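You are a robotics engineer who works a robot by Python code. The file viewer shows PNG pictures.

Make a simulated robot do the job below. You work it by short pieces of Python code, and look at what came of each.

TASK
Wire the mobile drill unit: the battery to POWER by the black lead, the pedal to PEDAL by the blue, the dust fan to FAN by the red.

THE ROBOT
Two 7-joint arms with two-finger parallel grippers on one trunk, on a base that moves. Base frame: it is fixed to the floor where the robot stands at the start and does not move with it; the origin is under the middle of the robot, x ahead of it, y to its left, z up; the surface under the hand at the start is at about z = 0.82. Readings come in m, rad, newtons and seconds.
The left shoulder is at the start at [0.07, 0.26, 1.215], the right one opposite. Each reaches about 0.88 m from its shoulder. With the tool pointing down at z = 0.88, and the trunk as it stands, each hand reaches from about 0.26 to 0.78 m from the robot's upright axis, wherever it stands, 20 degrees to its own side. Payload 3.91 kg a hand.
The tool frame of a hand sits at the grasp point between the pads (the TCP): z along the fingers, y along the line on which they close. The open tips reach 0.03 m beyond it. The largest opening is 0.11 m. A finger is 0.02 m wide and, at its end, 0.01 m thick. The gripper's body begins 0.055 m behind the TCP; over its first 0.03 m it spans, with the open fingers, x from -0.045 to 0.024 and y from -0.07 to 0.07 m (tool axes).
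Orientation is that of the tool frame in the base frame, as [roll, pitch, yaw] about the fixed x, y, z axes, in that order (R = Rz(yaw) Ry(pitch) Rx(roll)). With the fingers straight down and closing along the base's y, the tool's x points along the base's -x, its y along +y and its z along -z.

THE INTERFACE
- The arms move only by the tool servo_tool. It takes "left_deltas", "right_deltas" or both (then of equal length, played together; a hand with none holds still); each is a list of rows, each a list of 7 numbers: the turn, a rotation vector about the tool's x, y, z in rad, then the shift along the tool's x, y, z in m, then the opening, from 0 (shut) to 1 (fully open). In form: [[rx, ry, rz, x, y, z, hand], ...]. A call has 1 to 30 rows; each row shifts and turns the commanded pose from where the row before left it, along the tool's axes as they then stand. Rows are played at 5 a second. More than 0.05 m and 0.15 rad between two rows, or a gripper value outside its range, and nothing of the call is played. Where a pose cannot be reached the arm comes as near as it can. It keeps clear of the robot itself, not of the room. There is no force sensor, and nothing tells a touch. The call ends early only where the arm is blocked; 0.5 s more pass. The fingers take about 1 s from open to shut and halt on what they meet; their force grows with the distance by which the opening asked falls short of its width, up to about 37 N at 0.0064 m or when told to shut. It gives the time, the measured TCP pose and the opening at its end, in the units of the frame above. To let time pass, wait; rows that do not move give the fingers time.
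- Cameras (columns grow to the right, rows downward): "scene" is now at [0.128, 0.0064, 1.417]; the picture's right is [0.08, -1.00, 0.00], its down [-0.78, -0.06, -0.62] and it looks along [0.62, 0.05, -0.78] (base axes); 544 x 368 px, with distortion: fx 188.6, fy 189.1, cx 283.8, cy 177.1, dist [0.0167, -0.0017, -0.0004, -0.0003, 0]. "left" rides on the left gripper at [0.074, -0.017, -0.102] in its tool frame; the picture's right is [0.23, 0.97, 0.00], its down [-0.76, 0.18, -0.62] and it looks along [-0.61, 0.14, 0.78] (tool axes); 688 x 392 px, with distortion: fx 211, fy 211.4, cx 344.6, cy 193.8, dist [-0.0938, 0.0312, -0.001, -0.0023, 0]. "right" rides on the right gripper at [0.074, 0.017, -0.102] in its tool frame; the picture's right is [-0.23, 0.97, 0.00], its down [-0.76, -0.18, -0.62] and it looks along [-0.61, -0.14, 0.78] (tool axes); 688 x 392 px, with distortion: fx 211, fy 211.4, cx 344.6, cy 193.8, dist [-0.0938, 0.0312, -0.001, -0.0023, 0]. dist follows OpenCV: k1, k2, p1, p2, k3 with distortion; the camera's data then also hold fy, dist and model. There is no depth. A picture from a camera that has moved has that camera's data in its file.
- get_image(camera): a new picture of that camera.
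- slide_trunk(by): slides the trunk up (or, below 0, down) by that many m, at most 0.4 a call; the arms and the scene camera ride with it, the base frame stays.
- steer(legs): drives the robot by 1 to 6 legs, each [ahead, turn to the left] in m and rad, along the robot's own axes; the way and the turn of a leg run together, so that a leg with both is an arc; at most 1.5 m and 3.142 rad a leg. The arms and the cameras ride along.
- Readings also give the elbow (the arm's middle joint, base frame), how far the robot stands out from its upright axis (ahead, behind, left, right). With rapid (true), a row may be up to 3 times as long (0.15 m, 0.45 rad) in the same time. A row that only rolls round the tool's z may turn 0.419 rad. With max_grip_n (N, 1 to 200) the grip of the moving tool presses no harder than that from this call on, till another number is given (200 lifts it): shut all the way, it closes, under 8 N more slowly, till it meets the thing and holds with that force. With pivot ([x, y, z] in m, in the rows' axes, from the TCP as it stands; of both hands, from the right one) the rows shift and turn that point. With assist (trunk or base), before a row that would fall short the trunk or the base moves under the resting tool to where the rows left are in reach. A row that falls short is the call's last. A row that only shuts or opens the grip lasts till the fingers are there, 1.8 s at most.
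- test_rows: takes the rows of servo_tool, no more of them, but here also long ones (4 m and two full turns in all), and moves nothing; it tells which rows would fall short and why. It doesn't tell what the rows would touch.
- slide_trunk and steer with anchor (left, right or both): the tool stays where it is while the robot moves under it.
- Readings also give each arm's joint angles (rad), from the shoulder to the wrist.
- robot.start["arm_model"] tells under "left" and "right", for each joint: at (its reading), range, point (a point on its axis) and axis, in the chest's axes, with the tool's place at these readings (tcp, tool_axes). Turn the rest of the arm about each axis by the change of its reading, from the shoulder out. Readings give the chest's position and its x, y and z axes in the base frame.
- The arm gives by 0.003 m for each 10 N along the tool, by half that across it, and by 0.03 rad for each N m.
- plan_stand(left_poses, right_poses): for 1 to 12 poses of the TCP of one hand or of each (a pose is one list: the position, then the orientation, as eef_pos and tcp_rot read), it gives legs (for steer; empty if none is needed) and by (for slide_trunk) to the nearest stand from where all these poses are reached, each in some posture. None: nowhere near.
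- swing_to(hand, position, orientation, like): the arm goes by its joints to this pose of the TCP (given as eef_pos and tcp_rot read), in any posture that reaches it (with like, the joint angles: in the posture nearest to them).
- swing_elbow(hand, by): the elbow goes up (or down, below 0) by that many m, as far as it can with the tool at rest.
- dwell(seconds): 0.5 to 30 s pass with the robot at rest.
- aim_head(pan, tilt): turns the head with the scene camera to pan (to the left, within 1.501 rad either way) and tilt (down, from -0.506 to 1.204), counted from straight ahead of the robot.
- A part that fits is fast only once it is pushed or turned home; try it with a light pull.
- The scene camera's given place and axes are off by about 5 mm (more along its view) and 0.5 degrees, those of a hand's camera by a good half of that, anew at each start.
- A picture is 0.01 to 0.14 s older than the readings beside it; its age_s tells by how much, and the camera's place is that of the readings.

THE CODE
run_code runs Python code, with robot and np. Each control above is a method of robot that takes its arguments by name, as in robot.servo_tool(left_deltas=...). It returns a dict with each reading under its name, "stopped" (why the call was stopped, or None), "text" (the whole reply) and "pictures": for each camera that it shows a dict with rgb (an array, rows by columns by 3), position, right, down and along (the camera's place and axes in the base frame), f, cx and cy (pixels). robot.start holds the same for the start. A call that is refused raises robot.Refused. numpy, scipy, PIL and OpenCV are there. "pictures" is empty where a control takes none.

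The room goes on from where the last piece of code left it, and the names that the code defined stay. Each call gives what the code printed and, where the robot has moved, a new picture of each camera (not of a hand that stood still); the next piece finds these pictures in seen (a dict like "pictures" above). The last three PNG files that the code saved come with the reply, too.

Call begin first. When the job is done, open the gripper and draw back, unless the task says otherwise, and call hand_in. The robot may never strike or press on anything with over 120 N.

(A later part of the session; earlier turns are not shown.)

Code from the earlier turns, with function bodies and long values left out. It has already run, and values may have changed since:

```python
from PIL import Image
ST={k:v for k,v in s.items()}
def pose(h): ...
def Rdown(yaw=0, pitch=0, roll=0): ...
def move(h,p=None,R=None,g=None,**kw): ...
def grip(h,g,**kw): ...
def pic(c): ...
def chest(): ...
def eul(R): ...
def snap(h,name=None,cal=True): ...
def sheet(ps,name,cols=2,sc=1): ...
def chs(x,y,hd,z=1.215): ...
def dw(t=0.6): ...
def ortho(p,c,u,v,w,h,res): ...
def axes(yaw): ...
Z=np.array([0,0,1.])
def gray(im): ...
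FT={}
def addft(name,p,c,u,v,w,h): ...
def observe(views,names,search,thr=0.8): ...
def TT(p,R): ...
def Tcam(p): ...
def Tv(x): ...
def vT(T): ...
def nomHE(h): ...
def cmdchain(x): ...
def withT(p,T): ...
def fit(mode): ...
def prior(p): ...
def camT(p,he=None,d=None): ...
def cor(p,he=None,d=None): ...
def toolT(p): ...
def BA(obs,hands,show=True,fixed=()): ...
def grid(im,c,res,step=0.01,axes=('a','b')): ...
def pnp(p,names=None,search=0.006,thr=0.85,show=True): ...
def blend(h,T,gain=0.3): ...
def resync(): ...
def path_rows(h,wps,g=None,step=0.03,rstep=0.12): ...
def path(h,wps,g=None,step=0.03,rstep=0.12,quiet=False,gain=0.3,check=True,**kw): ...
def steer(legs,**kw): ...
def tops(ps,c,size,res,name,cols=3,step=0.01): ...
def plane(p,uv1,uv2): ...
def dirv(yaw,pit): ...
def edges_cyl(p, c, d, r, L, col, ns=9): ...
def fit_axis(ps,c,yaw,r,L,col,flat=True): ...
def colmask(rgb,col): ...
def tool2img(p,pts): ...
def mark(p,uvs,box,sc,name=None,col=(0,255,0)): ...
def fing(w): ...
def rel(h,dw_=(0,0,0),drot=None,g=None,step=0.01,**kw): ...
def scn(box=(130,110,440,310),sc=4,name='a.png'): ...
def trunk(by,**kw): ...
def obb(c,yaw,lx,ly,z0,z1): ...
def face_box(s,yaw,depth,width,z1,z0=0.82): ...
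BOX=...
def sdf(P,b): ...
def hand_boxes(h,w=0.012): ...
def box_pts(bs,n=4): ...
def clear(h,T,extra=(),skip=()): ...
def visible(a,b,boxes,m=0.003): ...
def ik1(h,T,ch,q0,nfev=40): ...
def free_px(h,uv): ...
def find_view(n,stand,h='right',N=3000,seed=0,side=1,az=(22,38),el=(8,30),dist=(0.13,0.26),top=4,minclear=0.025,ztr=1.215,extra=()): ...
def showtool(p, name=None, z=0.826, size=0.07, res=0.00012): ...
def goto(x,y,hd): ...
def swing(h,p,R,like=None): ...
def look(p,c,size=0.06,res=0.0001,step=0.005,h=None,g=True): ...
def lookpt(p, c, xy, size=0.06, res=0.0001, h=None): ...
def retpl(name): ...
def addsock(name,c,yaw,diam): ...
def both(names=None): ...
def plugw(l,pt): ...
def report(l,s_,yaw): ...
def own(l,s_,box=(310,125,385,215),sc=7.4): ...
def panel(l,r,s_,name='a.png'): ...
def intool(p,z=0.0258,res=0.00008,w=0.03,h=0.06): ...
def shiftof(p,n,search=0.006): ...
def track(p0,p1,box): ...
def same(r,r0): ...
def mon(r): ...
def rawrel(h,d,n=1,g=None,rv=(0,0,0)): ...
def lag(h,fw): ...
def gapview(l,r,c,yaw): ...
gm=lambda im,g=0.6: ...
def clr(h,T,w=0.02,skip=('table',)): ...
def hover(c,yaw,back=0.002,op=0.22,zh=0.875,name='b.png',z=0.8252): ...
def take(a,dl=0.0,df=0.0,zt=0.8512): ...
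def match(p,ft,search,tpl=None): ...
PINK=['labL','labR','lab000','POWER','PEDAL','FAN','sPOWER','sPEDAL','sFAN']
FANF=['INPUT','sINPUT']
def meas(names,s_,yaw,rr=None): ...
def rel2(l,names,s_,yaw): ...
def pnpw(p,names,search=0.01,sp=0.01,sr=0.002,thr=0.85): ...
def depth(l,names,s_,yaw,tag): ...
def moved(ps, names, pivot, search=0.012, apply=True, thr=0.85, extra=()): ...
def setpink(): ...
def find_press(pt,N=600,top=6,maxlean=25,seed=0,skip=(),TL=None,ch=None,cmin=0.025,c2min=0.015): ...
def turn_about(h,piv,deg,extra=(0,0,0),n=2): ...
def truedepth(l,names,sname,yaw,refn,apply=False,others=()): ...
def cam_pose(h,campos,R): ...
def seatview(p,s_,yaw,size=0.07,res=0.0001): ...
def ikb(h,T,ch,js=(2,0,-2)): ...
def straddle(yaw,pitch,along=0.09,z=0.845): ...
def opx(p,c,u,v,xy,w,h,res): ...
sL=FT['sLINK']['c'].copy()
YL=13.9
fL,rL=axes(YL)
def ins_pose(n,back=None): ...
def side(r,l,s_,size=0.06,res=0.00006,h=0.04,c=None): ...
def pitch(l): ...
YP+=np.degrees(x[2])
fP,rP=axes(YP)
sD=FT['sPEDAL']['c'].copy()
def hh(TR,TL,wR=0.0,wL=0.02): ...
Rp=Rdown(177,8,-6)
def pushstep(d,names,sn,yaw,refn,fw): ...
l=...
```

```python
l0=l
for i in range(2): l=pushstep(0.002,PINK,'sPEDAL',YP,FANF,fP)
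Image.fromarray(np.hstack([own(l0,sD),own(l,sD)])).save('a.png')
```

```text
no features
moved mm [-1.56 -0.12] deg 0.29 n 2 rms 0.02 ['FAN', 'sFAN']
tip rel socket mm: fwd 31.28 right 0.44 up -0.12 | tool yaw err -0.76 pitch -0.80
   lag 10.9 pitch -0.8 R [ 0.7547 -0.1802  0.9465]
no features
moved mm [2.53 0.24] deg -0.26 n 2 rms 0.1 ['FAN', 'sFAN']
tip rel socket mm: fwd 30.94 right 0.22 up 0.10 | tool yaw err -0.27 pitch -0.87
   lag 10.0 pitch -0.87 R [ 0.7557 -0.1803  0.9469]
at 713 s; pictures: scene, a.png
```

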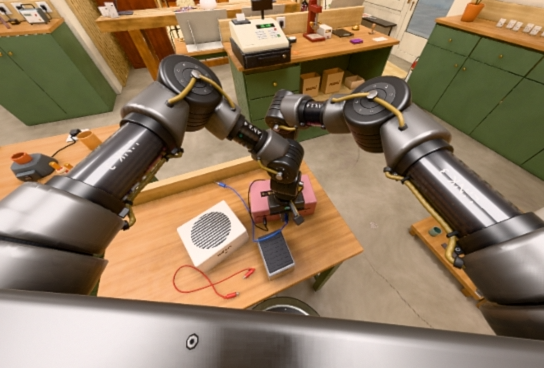

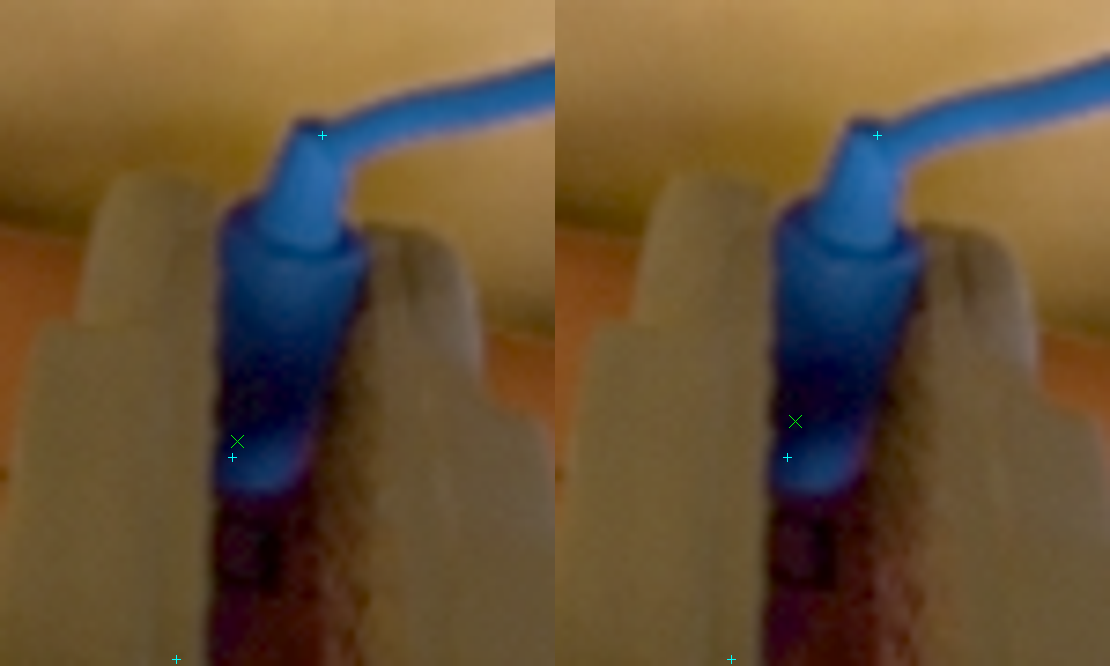

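```python
l=pushstep(-0.006,PINK,'sPEDAL',YP,FANF,fP)
l=pushstep(-0.005,PINK,'sPEDAL',YP,FANF,fP)
l=pushstep(-0.003,PINK,'sPEDAL',YP,FANF,fP)
l=pushstep(-0.001,PINK,'sPEDAL',YP,FANF,fP)
Image.fromarray(np.hstack([own(l0,sD),own(l,sD)])).save('a.png')
```

```text
no features
moved mm [2.45 0.2 ] deg -0.26 n 2 rms 0.07 ['FAN', 'sFAN']
tip rel socket mm: fwd 30.75 right 0.04 up 0.59 | tool yaw err -0.22 pitch -0.33
   lag 4.2 pitch -0.33 R [ 0.7559 -0.1803  0.9469]
no features
moved mm [ 0.8  -0.71] deg -0.06 n 2 rms 0.04 ['FAN', 'sFAN']
tip rel socket mm: fwd 31.27 right 0.24 up 0.45 | tool yaw err -0.31 pitch 0.22
   lag 1.0 pitch 0.22 R [ 0.756  -0.1803  0.9469]
no features
moved mm [ 0.42 -1.25] deg 0.15 n 2 rms 0.03 ['FAN', 'sFAN']
tip rel socket mm: fwd 31.20 right 0.15 up 0.67 | tool yaw err -0.46 pitch 0.47
   lag -1.8 pitch 0.47 R [ 0.756  -0.1803  0.9469]
no features
moved mm [1.82 0.18] deg -0.15 n 2 rms 0.06 ['FAN', 'sFAN']
tip rel socket mm: fwd 30.56 right 0.15 up 0.48 | tool yaw err -0.12 pitch 0.63
   lag -3.6 pitch 0.63 R [ 0.756  -0.1803  0.9469]
at 716 s; pictures: scene, a.png
```

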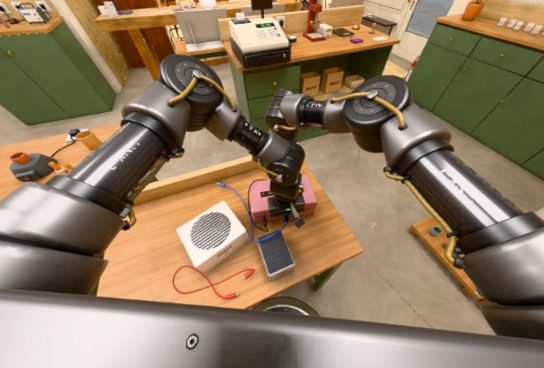

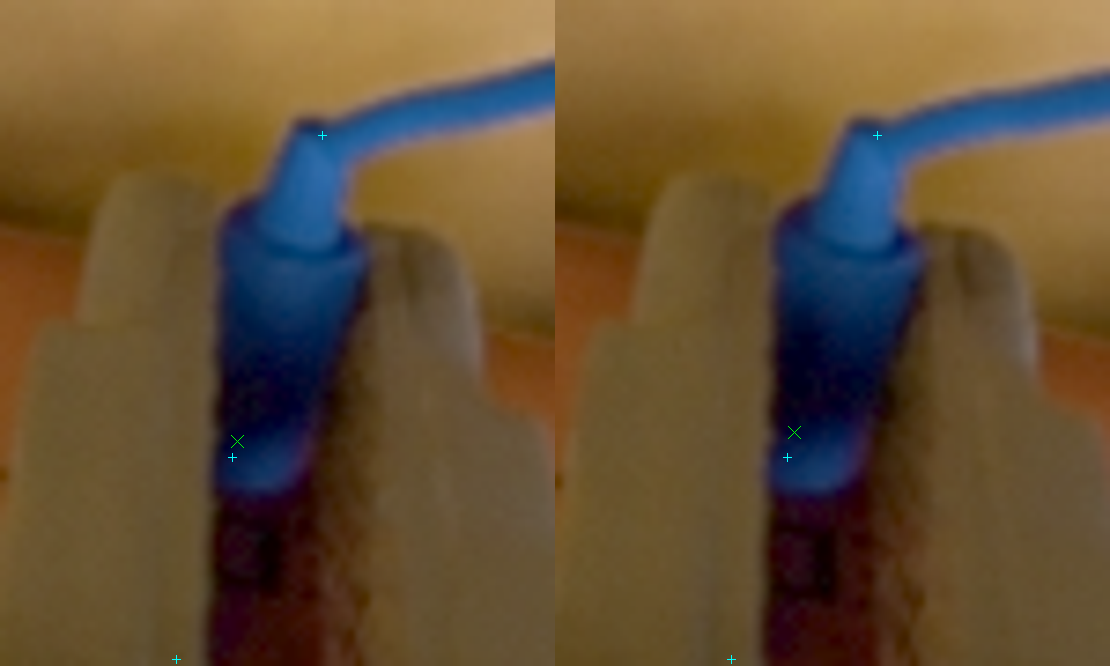

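```python
rawrel('left',fP*0.010,2)
l=pushstep(0.001,PINK,'sPEDAL',YP,FANF,fP)
rawrel('left',-fP*0.007,2);print(lag('left',fP))
grip('left',0.25);dw(0.5)
l=snap('left',cal=False)
rawrel('right',Z*0.025+fP*0.002,3)
rel('right',[0.0,0,0.06])
rawrel('left',Z*0.02-fP*0.002,2)
rel('left',[-0.005,0,0.07])
Image.fromarray(own(l,sD)).save('a.png')
```

```text
no features
moved mm [ 0.42 -0.59] deg 0.07 n 2 rms 0.04 ['FAN', 'sFAN']
tip rel socket mm: fwd 31.34 right 0.52 up -0.23 | tool yaw err -0.52 pitch -0.59
   lag 8.0 pitch -0.59 R [ 0.7558 -0.1803  0.9469]
1.3
width 0.0276
right at [ 0.7562 -0.1799  1.0156] err mm [ 0.4  0.7 -0.4] deg [ 0.05 -0.21 -0.09] w 0.0 q [ 1.79 -0.24 -2.08  0.99 -1.16  0.65 -0.46]
left at [ 0.6169 -0.1786  0.9727] err mm [-1.1 -0.1  0.5] deg [-0.21 -0.07  0.16] w 0.0276 q [ 1.89 -0.04 -2.11  1.91 -0.95  0.12 -2.54]
at 726 s; pictures: scene, right, left, a.png
```

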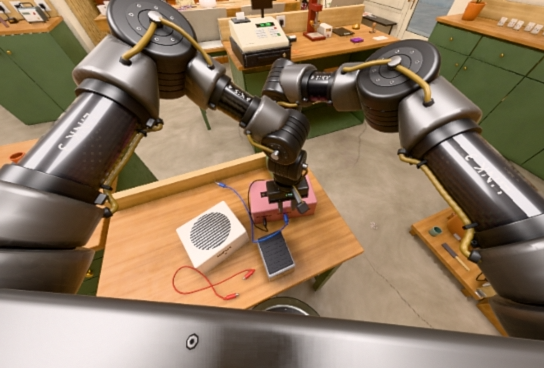

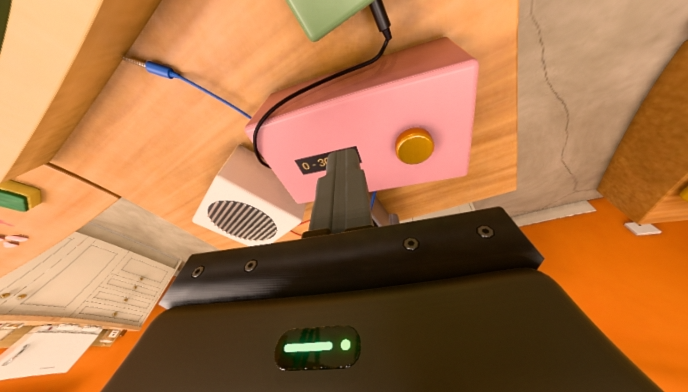

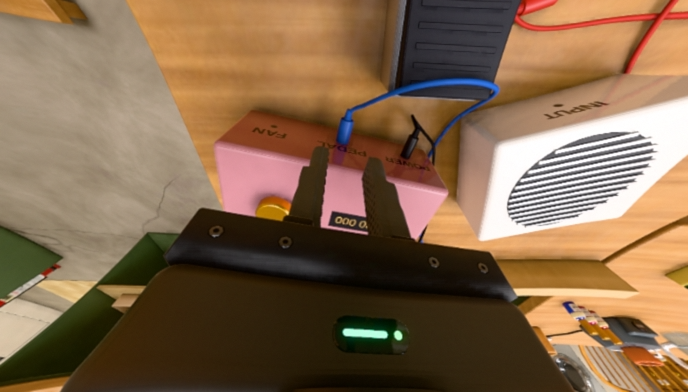

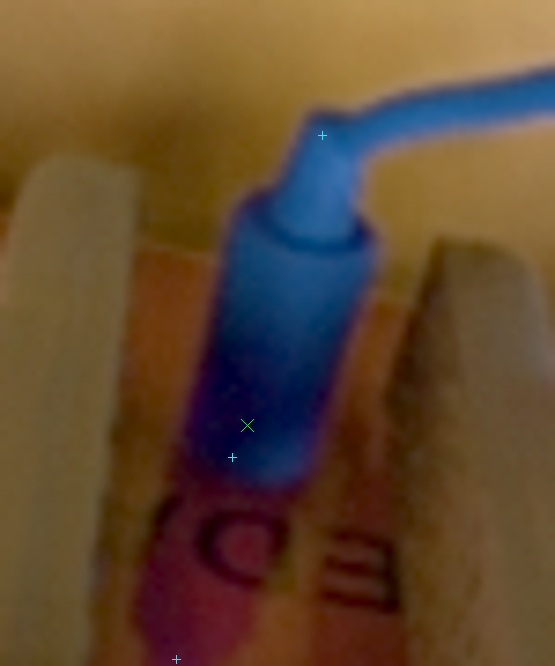

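```python
path('right',[([0.76,-0.32,1.05],Rp),([0.64,-0.44,1.08],Rdown(140,0,-10))])
l=snap('left',cal=False)
Image.fromarray(mark(l,[],(380,60,520,220),6)).save('a.png')
```

```text
right at [ 0.6377 -0.4392  1.0811] err mm [-2.3  0.8  1.1] deg [-0.06 -0.17 -0.16] w 0.0 q [ 1.97  0.67 -1.89  1.97 -1.22  0.22  0.21]
at 729 s; pictures: scene, right, a.png
```

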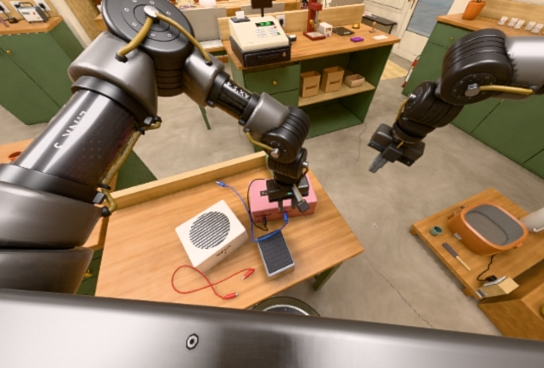

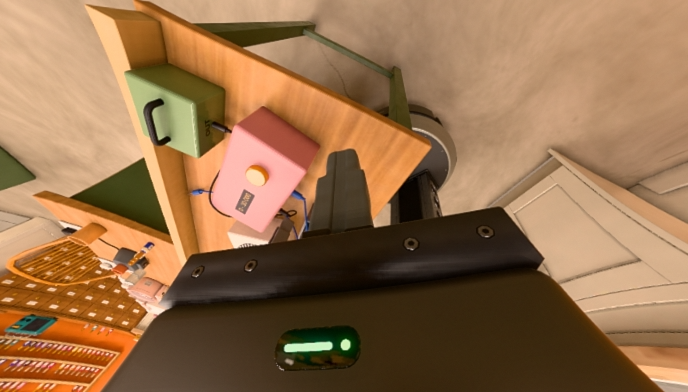

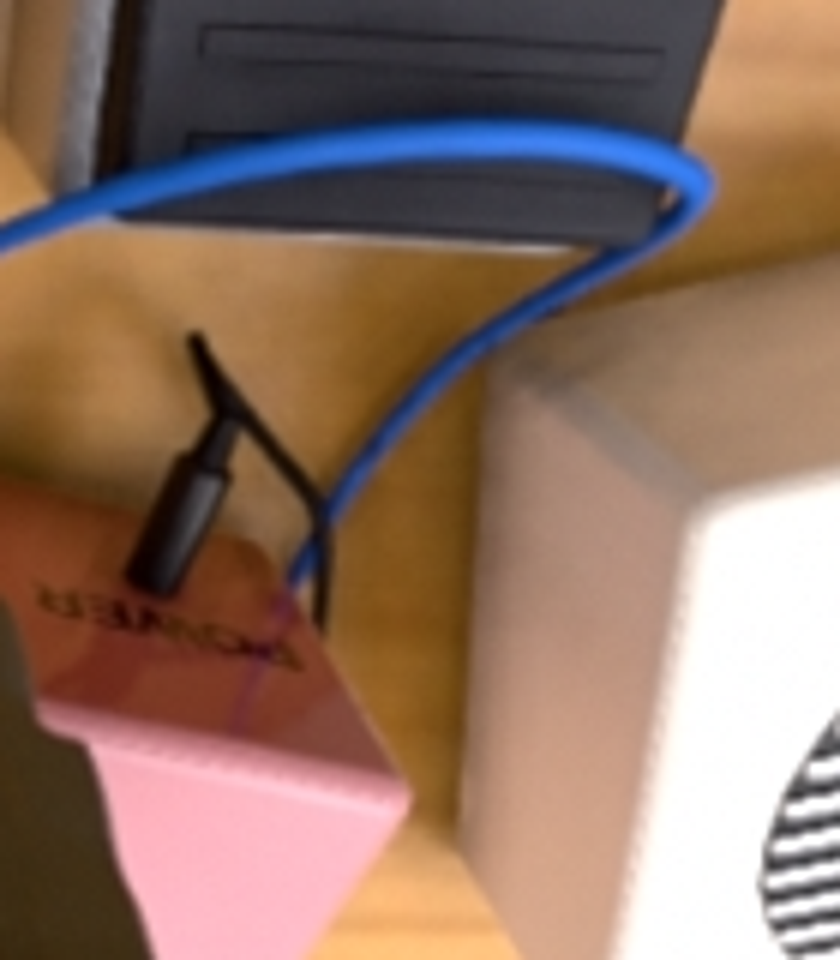

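```python
move('left',[0.64,-0.15,1.02],Rdown(20))
move('left',[0.70,0.02,1.0],Rdown(70));dw();a=snap('left',cal=False)
move('left',[0.78,0.06,1.0],Rdown(70));dw();b=snap('left',cal=False)
tops([a,b],np.array([0.70,-0.04,0.825]),0.36,0.0005,'a.png',2,step=0.05)
```

```text
left at [ 0.6405 -0.1504  1.0206] err mm [ 0.5 -0.4  0.6] deg [-0.45 -0.04 -0.31] w 0.0276 q [ 1.98  0.08 -2.05  1.97 -1.01  0.21 -2.28]
left at [0.6998 0.0193 0.9999] err mm [-0.2 -0.7 -0.1] deg [-0.14  0.27 -0.24] w 0.0276 q [ 1.97  0.53 -2.17  2.09 -1.06  0.11 -1.78]
left at [0.7818 0.0607 1.0008] err mm [1.8 0.7 0.8] deg [-0.1   0.38 -0.35] w 0.0276 q [ 1.94  0.6  -2.2   1.79 -1.1   0.22 -2.11]
at 734 s; pictures: scene, left, a.png
```

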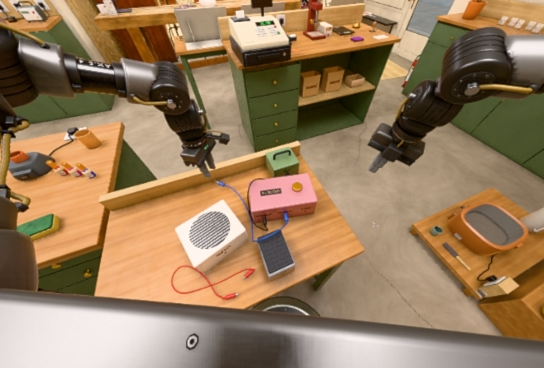

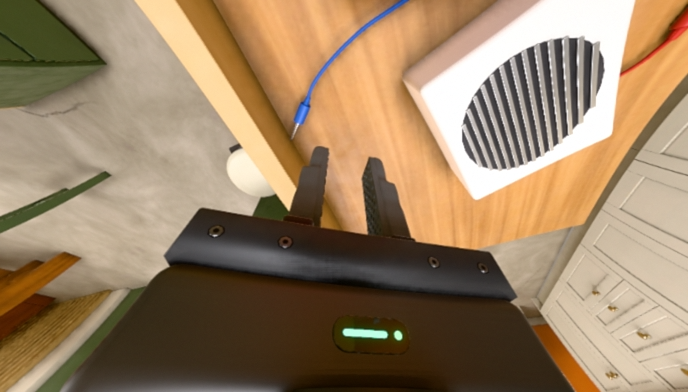

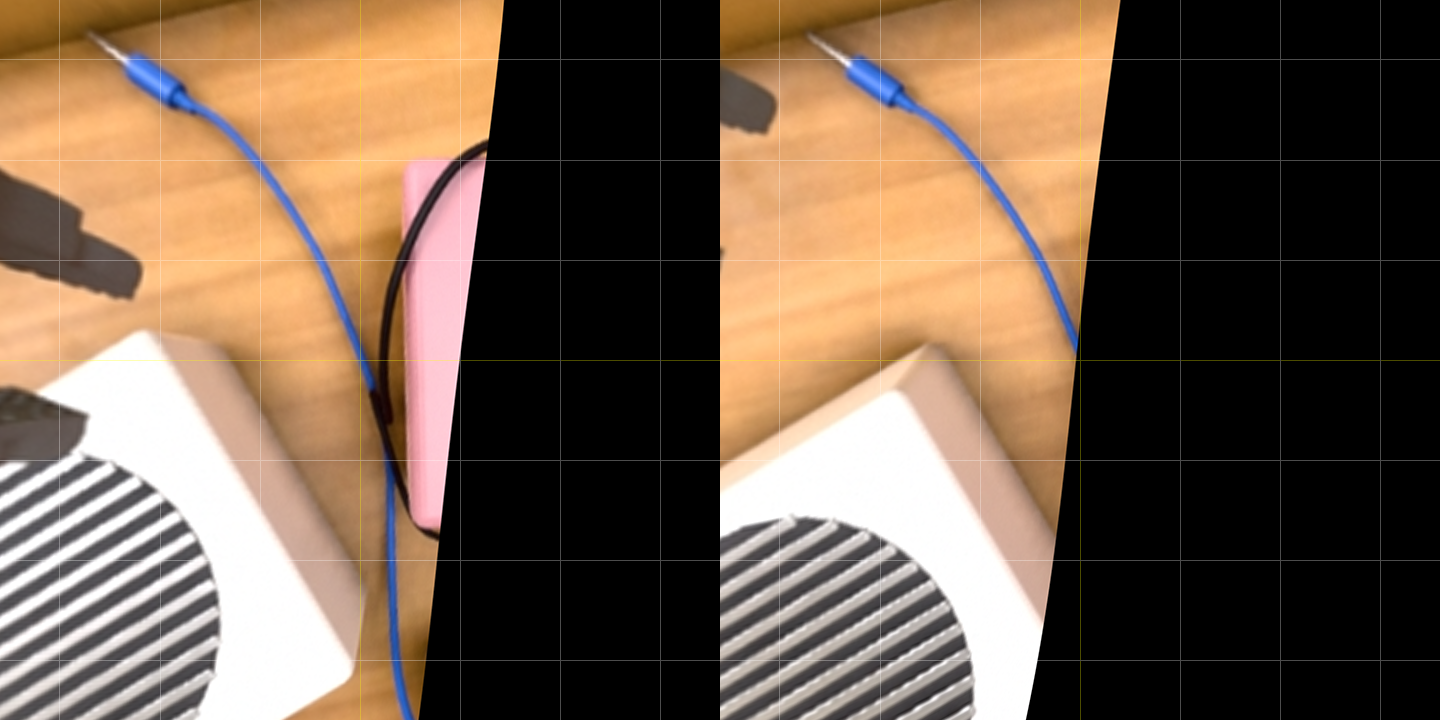

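```python
move('left',[0.66,-0.02,0.985],Rdown(0,0,0));dw();c=snap('left',cal=False)
move('left',[0.73,-0.02,0.985],Rdown(0,0,0));dw();d=snap('left',cal=False)
sheet([gm(look(p,np.array([0.665,-0.06,0.84]),0.2,0.0003,g=False),0.75) for p in(a,c,d)],'a.png',3)
```

```text
left at [ 0.6605 -0.021   0.9841] err mm [ 0.5 -1.  -0.9] deg [-0.09 -0.29  0.21] w 0.0276 q [ 1.92  0.4  -2.16  2.17 -1.02  0.03 -2.79]
left at [ 0.7307 -0.0171  0.9833] err mm [ 0.7  2.9 -1.7] deg [-0.21 -0.11 -0.21] w 0.0276 q [ 1.99  0.36 -2.33  1.92 -0.89  0.18 -3.01]
at 740 s; pictures: scene, left
```

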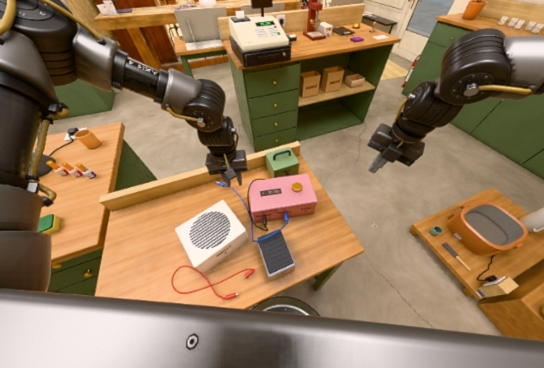

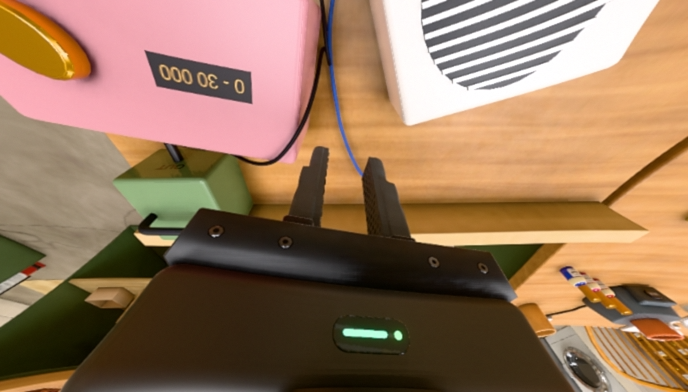

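```python
ims=[gm(look(p,np.array([0.665,-0.06,0.84]),0.2,0.0003,g=False),0.75) for p in(a,c,d)]
Image.fromarray(np.hstack(ims)).save('b.png')
```

```text
at 740 s; pictures: none, as the robot has not moved
```

```python
import os
print([i.shape for i in ims],ims[0].dtype,os.getcwd(),[f for f in os.listdir('.') if f.endswith('png')][:20])
Image.fromarray(np.hstack(ims[:2])).save('c.png')
```

```text
[(667, 667, 3), (667, 667, 3), (667, 667, 3)] uint8 /workdir/runs/start0 ['a.png', 'c.png', 'b.png']
at 740 s; pictures: c.png
```

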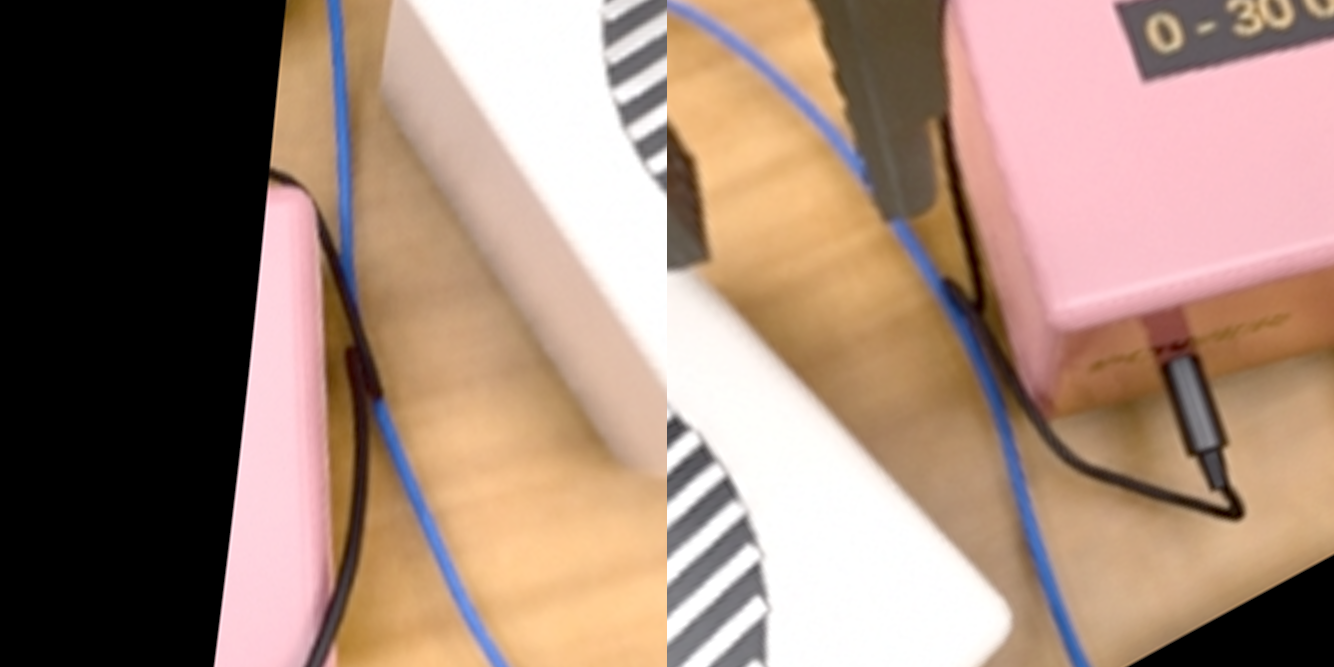

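```python
print(BOX.keys())
move('left',[0.76,0.02,0.985],Rdown(56))
move('left',[0.83,0.055,0.95],Rdown(56));dw();e=snap('left',cal=False)
cB,yB=fit_axis([a,b,e],[0.841,0.0625,0.8262],55.5,0.0067,0.016,'blue')
t=cB-axes(yB)[0]*0.002;t[2]=0.8512
for w in (0.024,0.02,0.013): print(w,clr('left',TT(t,Rdown(yB)),w))
tops([e,b],np.array([0.84,0.06,0.8262]),0.12,0.0002,'a.png',2)
```

```text
dict_keys(['table', 'rail', 'pink', 'knob', 'bat', 'handle', 'fan', 'pedal'])
left at [0.7598 0.0191 0.9861] err mm [-0.2 -0.9  1.1] deg [-0.03  0.06  0.24] w 0.0276 q [ 1.92  0.5  -2.21  1.84 -1.04  0.18 -2.21]
left at [0.8289 0.0555 0.9507] err mm [-1.1  0.5  0.7] deg [-0.04  0.14  0.13] w 0.0276 q [ 1.81  0.51 -2.24  1.52 -1.03  0.24 -2.49]
axis [0.8395 0.0635 0.8291] yaw 55.0 pitch 0.0 rms 0.17 diam [np.float64(13.6), np.float64(13.6), np.float64(13.5)]
0.024 {'rail': 1.9}
0.02 {'rail': 3.2}
0.013 {'rail': 5.5}
at 743 s; pictures: scene, left, a.png
```

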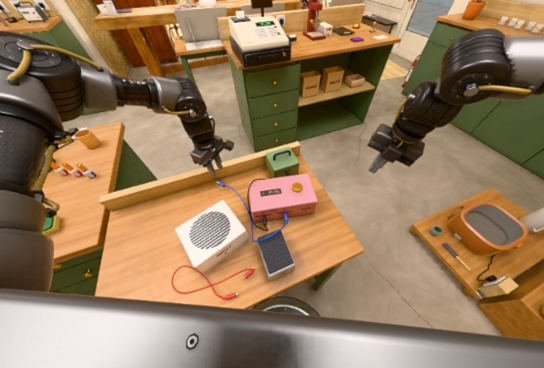

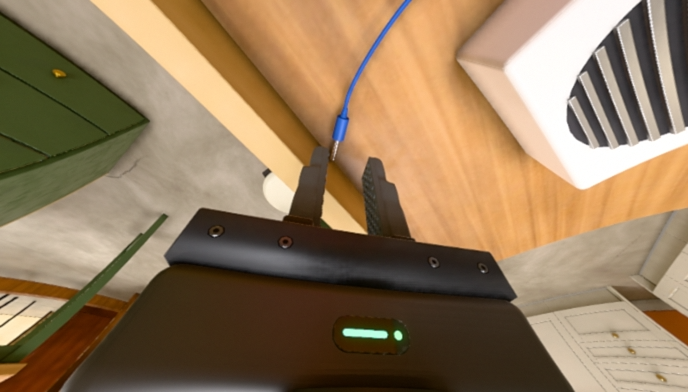

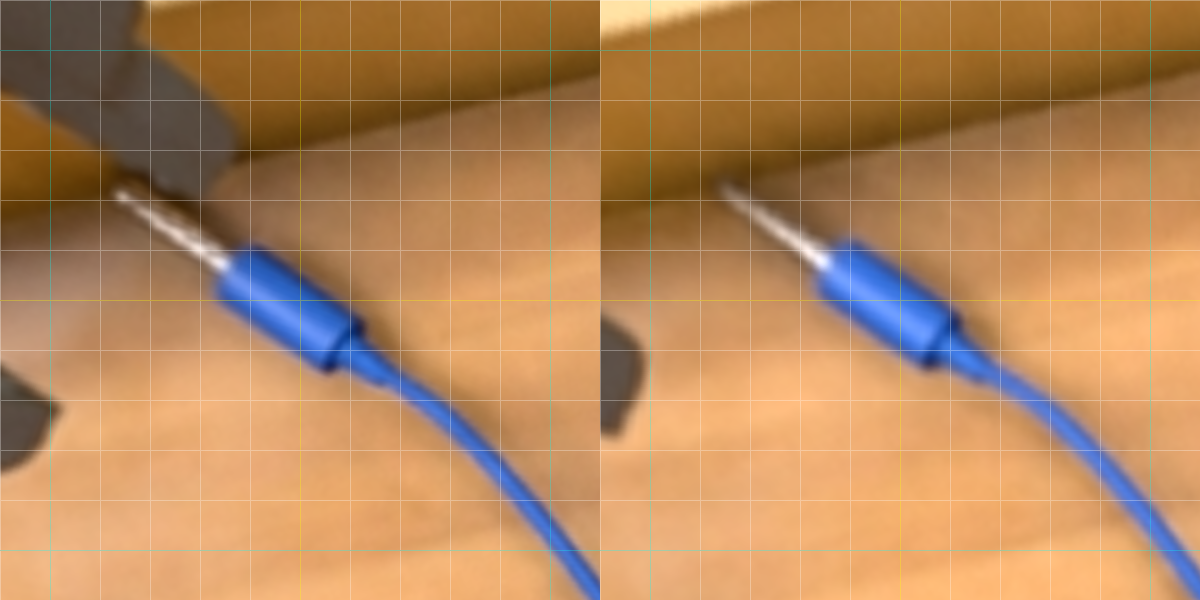

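```python
cB=np.array([0.8402,0.0632,0.8262]);yB=55.3
t=cB-axes(yB)[0]*0.0065;t[2]=0.8512;print(clr('left',TT(t,Rdown(yB)),0.022))
h0=hover(cB,yB,back=0.0065,op=0.2,z=0.8262)
```

```text
{'rail': 5.2}
width 0.0217
left at [0.8368 0.0575 0.92  ] err mm [ 0.3 -0.4  0. ] deg [0.02 0.23 0.31] w 0.0217 q [ 1.75  0.49 -2.25  1.46 -0.99  0.22 -2.53]
left at [0.8359 0.0573 0.8744] err mm [-0.6 -0.6 -0.6] deg [0.02 0.16 0.22] w 0.0217 q [ 1.66  0.48 -2.26  1.4  -0.93  0.18 -2.55]
[0.8359 0.057  0.8755] [-0.0077 -0.0002  0.0492  1.    ]
at 747 s; pictures: scene, left, b.png
```

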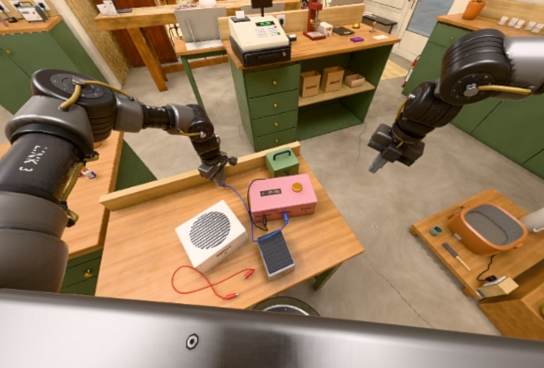

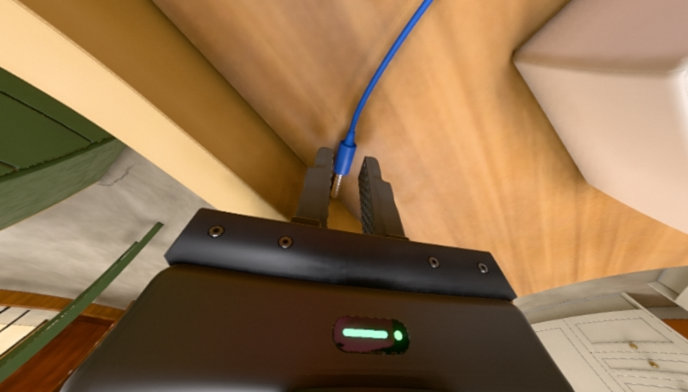

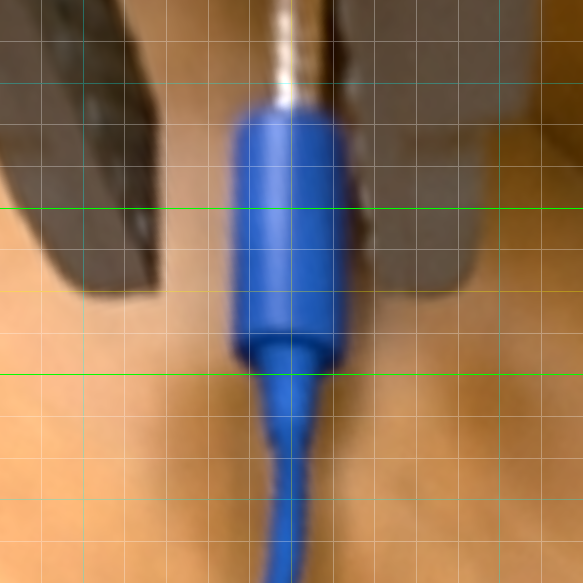

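```python
b0,b1,b2=take(h0,dl=0.0002,df=0.002)
Image.fromarray(np.hstack([own(b,sD,(310,125,385,215),6) for b in(b0,b1,b2)])).save('a.png')
```

```text
left at [0.838  0.0584 0.8507] err mm [ 0.7 -1.1  0.1] deg [0.01 0.11 0.15] w 0.0217 q [ 1.61  0.46 -2.27  1.34 -0.9   0.18 -2.57]
width 0.0122
left at [0.8373 0.0598 0.88  ] err mm [-0.1  0.5 -0.6] deg [ 0.09 -0.09 -0.03] w 0.0122 q [ 1.67  0.48 -2.26  1.4  -0.94  0.19 -2.56]
at 752 s; pictures: scene, left, a.png
```

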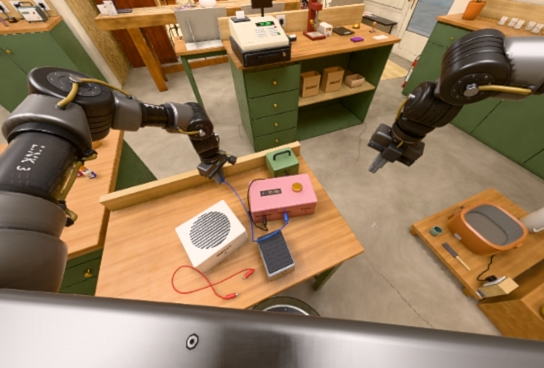

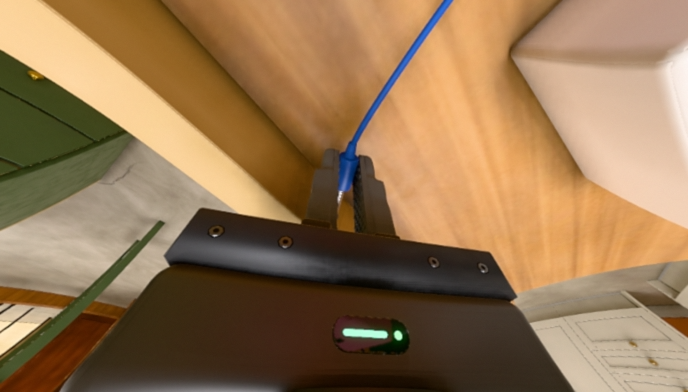

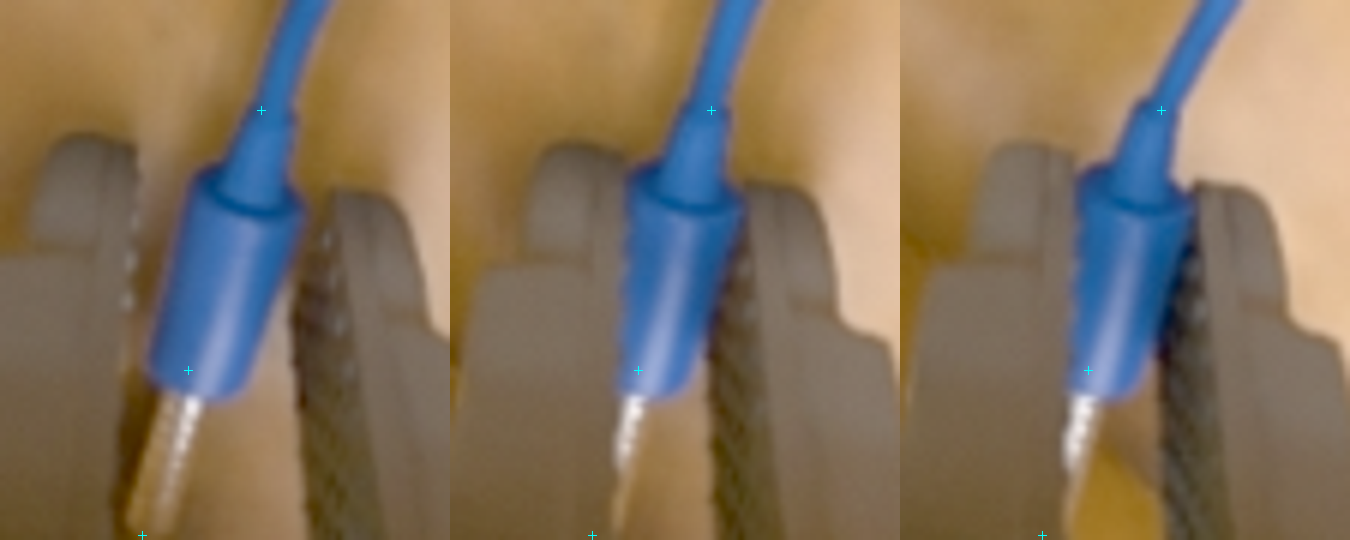

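```python
path('left',[([0.825,0.058,0.94],None),([0.76,0.05,1.02],None)],step=0.02)
s1=scn((170,130,370,310),4,None) if False else None
p1=pic('scene')
path('left',[([0.66,0.02,1.10],Rdown(45))],step=0.02)
p2=pic('scene')
Image.fromarray(np.hstack([mark(p,[],(170,110,350,310),4) for p in(p1,p2)])).save('a.png')
```

```text
left at [0.76   0.0501 1.0196] err mm [ 0.   0.1 -0.4] deg [ 0.12 -0.33 -0.15] w 0.0122 q [ 1.96  0.6  -2.14  1.89 -1.16  0.2  -2.27]
left at [0.6575 0.02   1.0988] err mm [-2.5  0.  -1.2] deg [ 0.3  -0.35 -0.16] w 0.0122 q [ 2.16  0.57 -2.    2.27 -1.19  0.31 -2.04]
at 756 s; pictures: scene, left, a.png
```

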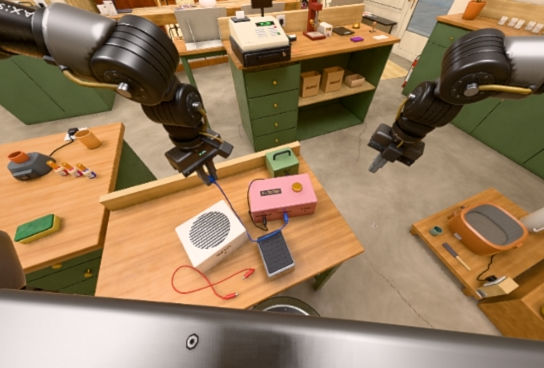

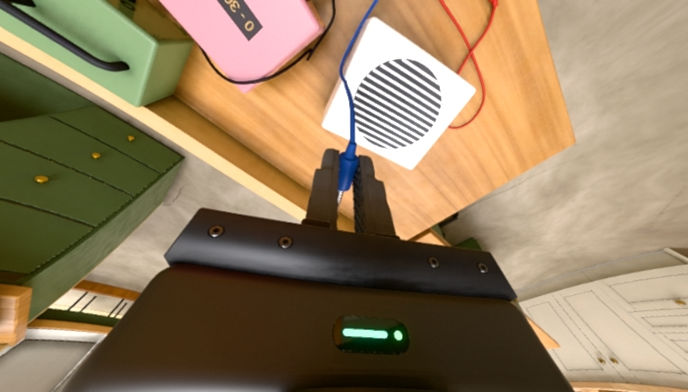

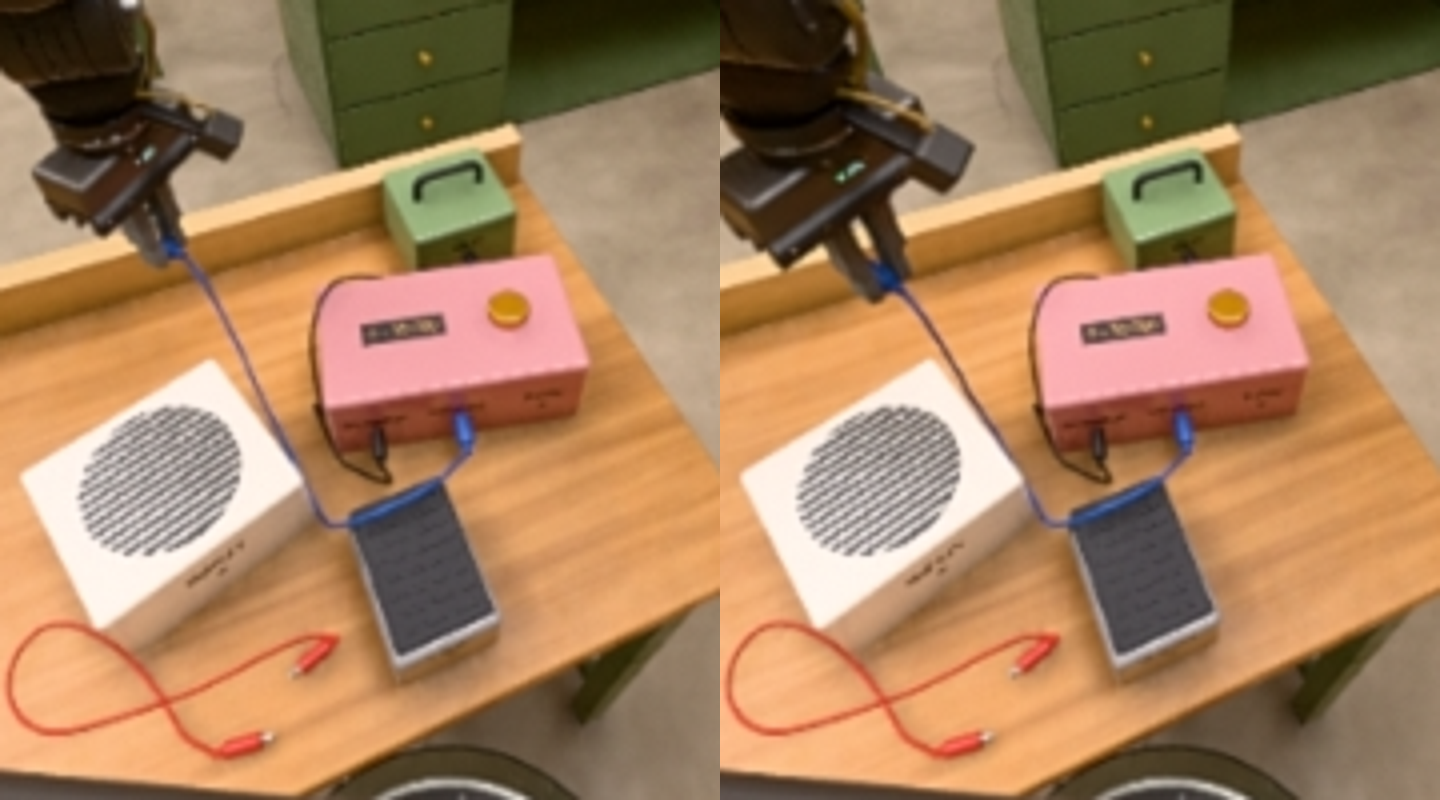

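```python
move('left',[0.63,-0.13,1.10],Rdown(12),step=0.02)
goto(0.05,-0.10,0)
print(ST['robot x, y, heading'],pose('left')[0],pose('right')[0],chest()[0])
p1=pic('scene');Image.fromarray(mark(p1,[],(200,90,420,290),4)).save('a.png')
```

```text
left at [ 0.6298 -0.1302  1.1011] err mm [-0.2 -0.2  1.1] deg [-0.03 -0.01  0.01] w 0.0122 q [ 2.11  0.18 -1.9   2.05 -1.12  0.37 -2.39]
[[0, 0.2525813947544675], [-0.14761791896649948, 0], [0, -0.015581394754467404]]
base [0.0537, -0.101, -0.003]
[0.0537, -0.101, -0.003] [ 0.4794 -0.03    1.1014] [ 0.5615 -0.3293  1.081 ] [ 0.0531 -0.1002  1.2594]
at 761 s; pictures: scene, right, left, a.png
```

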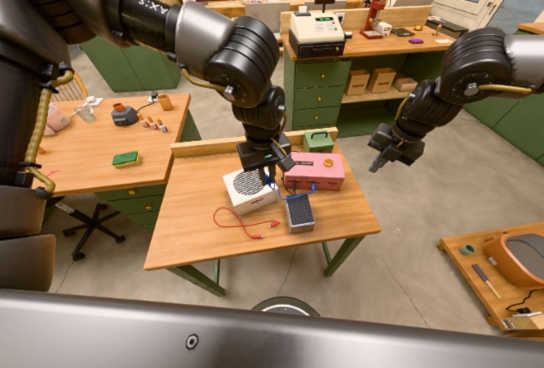

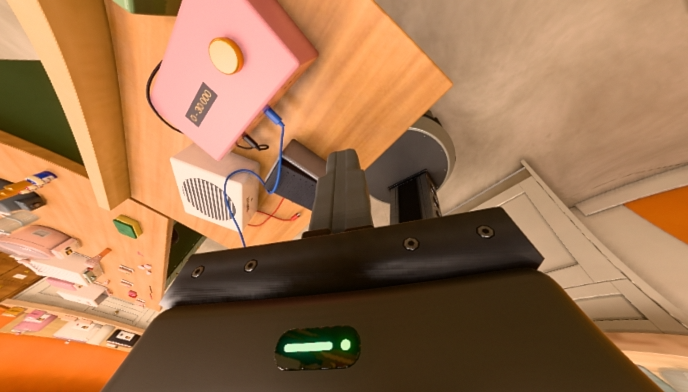

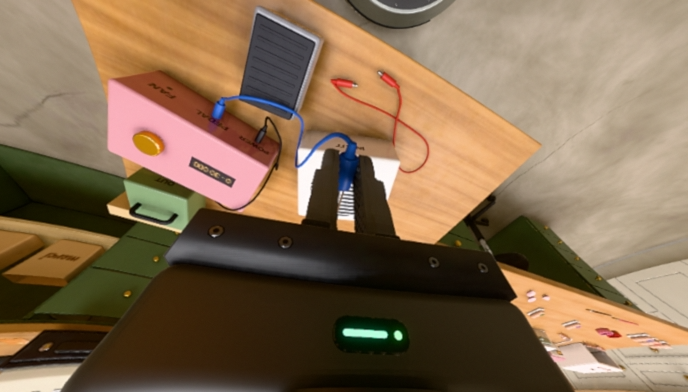

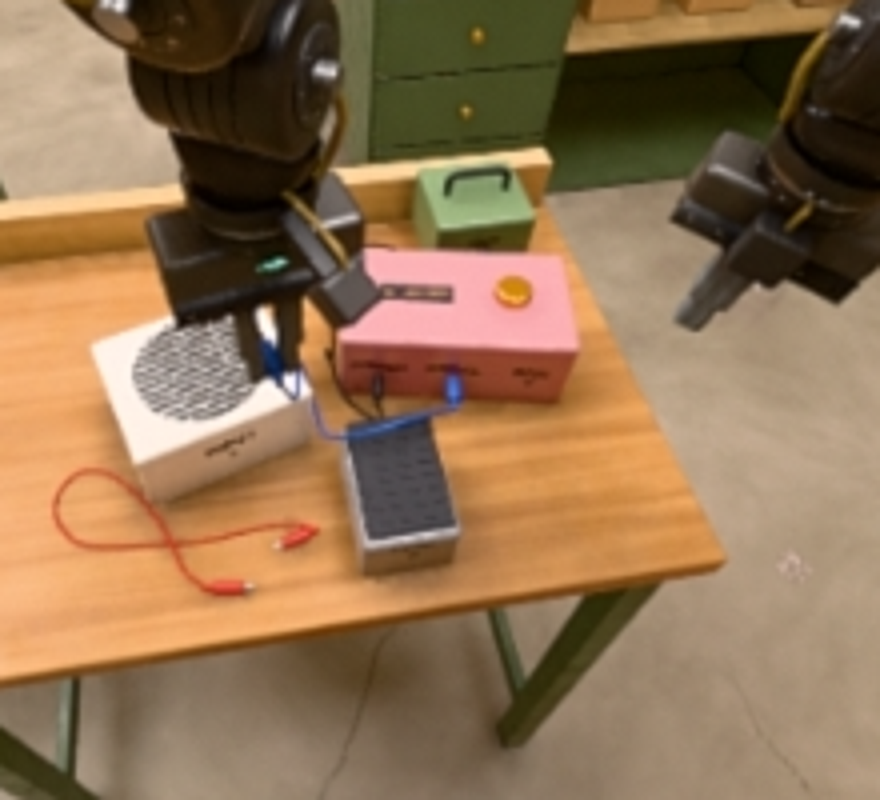

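```python
PT={'tip':np.array([-0.0487,0,0.0245]),'front':np.array([-0.0187,0,0.0245]),'tail':np.array([0.0175,0,0.0245])}
qL=np.array(ST['left_joint angles']);print(qL)
for back in(0.07,0.05,0.019):
    T=TT(sL-fL*back+Z*0.0245,Rdown(YL))
    print(back,[ (lambda r:(round(r[0],2),np.round(r[1],2)))(ik1('left',T,chs(0.0537,-0.101,0,z=z),qL,40)) for z in(1.26,)],[round(ik1('left',T,chs(0.0537,-0.101,0,z=z),qL,40)[0],2) for z in(1.15,1.2,1.32,1.38)])
res=find_view('LINK',(0.0537,-0.101,0),N=3000,az=(8,32),el=(4,25),dist=(0.13,0.26),ztr=1.26)
```

```text
[ 2.114  0.178 -1.904  2.053 -1.117  0.367 -2.395]
0.07 [(np.float64(0.13), array([ 1.59, -0.28, -2.02,  1.86, -1.13, -0.11, -2.37]))] [np.float64(0.15), np.float64(0.13), np.float64(0.14), np.float64(0.16)]
0.05 [(np.float64(0.16), array([ 1.6 , -0.25, -2.03,  1.82, -1.11, -0.09, -2.43]))] [np.float64(0.18), np.float64(0.16), np.float64(0.16), np.float64(0.17)]
0.019 [(np.float64(0.19), array([ 1.61, -0.21, -2.05,  1.76, -1.09, -0.05, -2.52]))] [np.float64(0.22), np.float64(0.2), np.float64(0.19), np.float64(0.2)]
d 0.192 az 12 el 7 clear 0.026 [268.  58.] p [ 0.3846 -0.2323  0.8537] z [ 0.    0.91 -0.42] x [1.   0.01 0.03] m 0.50 [ 0.39  0.92 -1.05  2.01 -0.61  0.15 -1.05]
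d 0.197 az 20 el 7 clear 0.026 [519.  48.] p [ 0.5303 -0.2563  0.8823] z [ 0.45  0.72 -0.52] x [-0.57 -0.21 -0.79] m 0.52 [ 0.41  0.83 -0.83  1.99 -0.55 -0.28  1.27]
d 0.209 az 27 el 6 clear 0.028 [389.  80.] p [ 0.4811 -0.2433  0.9018] z [ 0.24  0.91 -0.35] x [-0.49 -0.19 -0.85] m 0.53 [ 0.39  0.89 -0.87  1.98 -0.54  0.11  1.18]
d 0.208 az 9 el 9 clear 0.037 [106.  40.] p [ 0.3717 -0.2835  0.8387] z [-0.25  0.61 -0.75] x [ 0.97  0.18 -0.18] m 0.46 [ 0.94  0.92 -1.54  2.05 -0.88  0.05 -0.75]
114 candidates
at 761 s; pictures: none, as the robot has not moved
```

```python
Tv_=res[1][0][-1].copy();print(clr('right',Tv_,0.0,skip=()))
pre=sL-fL*0.064+Z*0.0245
move('left',[0.42,-0.10,1.07],Rdown(YL),step=0.02)
move('left',pre+Z*0.09,Rdown(YL),step=0.02)
move('right',[0.56,-0.40,1.02],Tv_[:3,:3],rstep=0.14)
move('right',Tv_[:3,3]+[0,-0.06,0.04],None)
move('right',Tv_[:3,3],None,step=0.02)
```

```text
{'table': 26.4}
left at [ 0.4205 -0.0997  1.0689] err mm [ 0.5  0.3 -1.1] deg [-0.23 -0.17  0.23] w 0.0122 q [ 2.06 -0.03 -1.84  2.1  -1.08  0.27 -2.33]
left at [ 0.3901 -0.1559  0.9737] err mm [ 0.2  0.2 -0.5] deg [-0.09 -0.02  0.29] w 0.0122 q [ 1.86 -0.26 -1.95  1.98 -1.04  0.09 -2.26]
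right at [ 0.5615 -0.401   1.0192] err mm [ 1.5 -1.  -0.8] deg [ 0.22 -0.01  0.16] w 0.0 q [ 1.28  1.3  -1.62  2.02 -0.34  0.16  1.61]
right at [ 0.5299 -0.3178  0.9203] err mm [-0.4 -1.5 -2. ] deg [ 0.06 -0.05  0.09] w 0.0 q [ 1.02  1.11 -1.68  2.05 -0.11 -0.1   1.45]
right at [ 0.5307 -0.2556  0.8812] err mm [ 0.4  0.7 -1.1] deg [ 0.04 -0.03  0.18] w 0.0 q [ 0.96  0.93 -1.71  1.99 -0.03 -0.23  1.41]
at 772 s; pictures: scene, right, left
```

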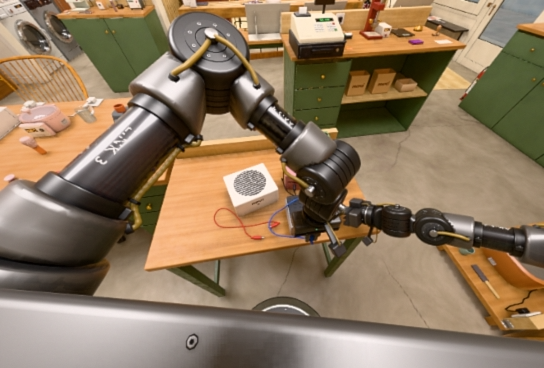

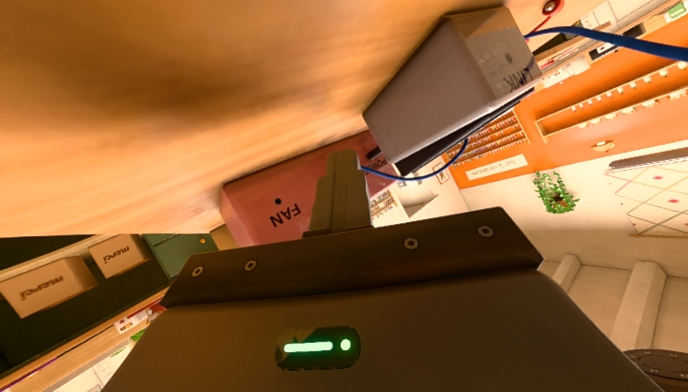

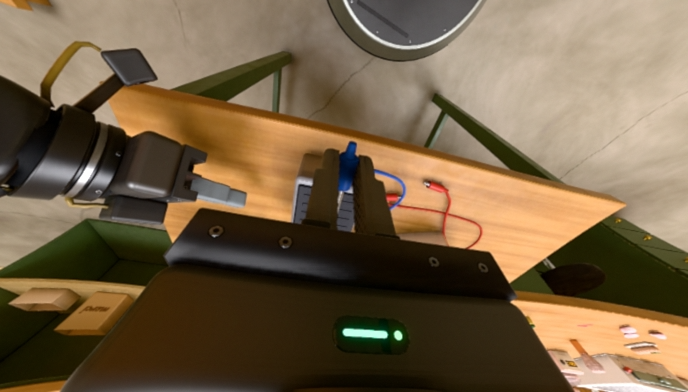

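```python
dw();r0=snap('right',cal=False)
move('left',pre+Z*0.04,None,step=0.015);dw();l1=snap('left',cal=False)
move('left',pre,None,step=0.012);dw();l=snap('left',cal=False);r=snap('right',cal=False)
report(l,sL,YL)
A=side(r,l,sL,size=0.11,res=0.00012,h=0.08,c=sL-fL*0.03);B=own(l,sL,(300,125,400,235),6)
H=max(A.shape[0],B.shape[0]);pad=lambda m:np.pad(m,((0,H-m.shape[0]),(0,0),(0,0)));Image.fromarray(np.hstack([pad(A),pad(B)])).save('a.png')
```

```text
left at [ 0.39   -0.1546  0.9228] err mm [ 0.1  1.5 -1.4] deg [-0.19  0.01  0.2 ] w 0.0122 q [ 1.72 -0.28 -2.04  1.91 -1.04 -0.03 -2.32]
left at [ 0.3908 -0.1559  0.8856] err mm [0.9 0.2 1.4] deg [-0.01 -0.02  0.14] w 0.0122 q [ 1.61 -0.28 -2.06  1.84 -1.07 -0.09 -2.37]
tip rel socket mm: fwd -14.95 right 0.73 up 1.57 | tool yaw err 0.22 pitch -0.02
at 776 s; pictures: scene, left, a.png
```

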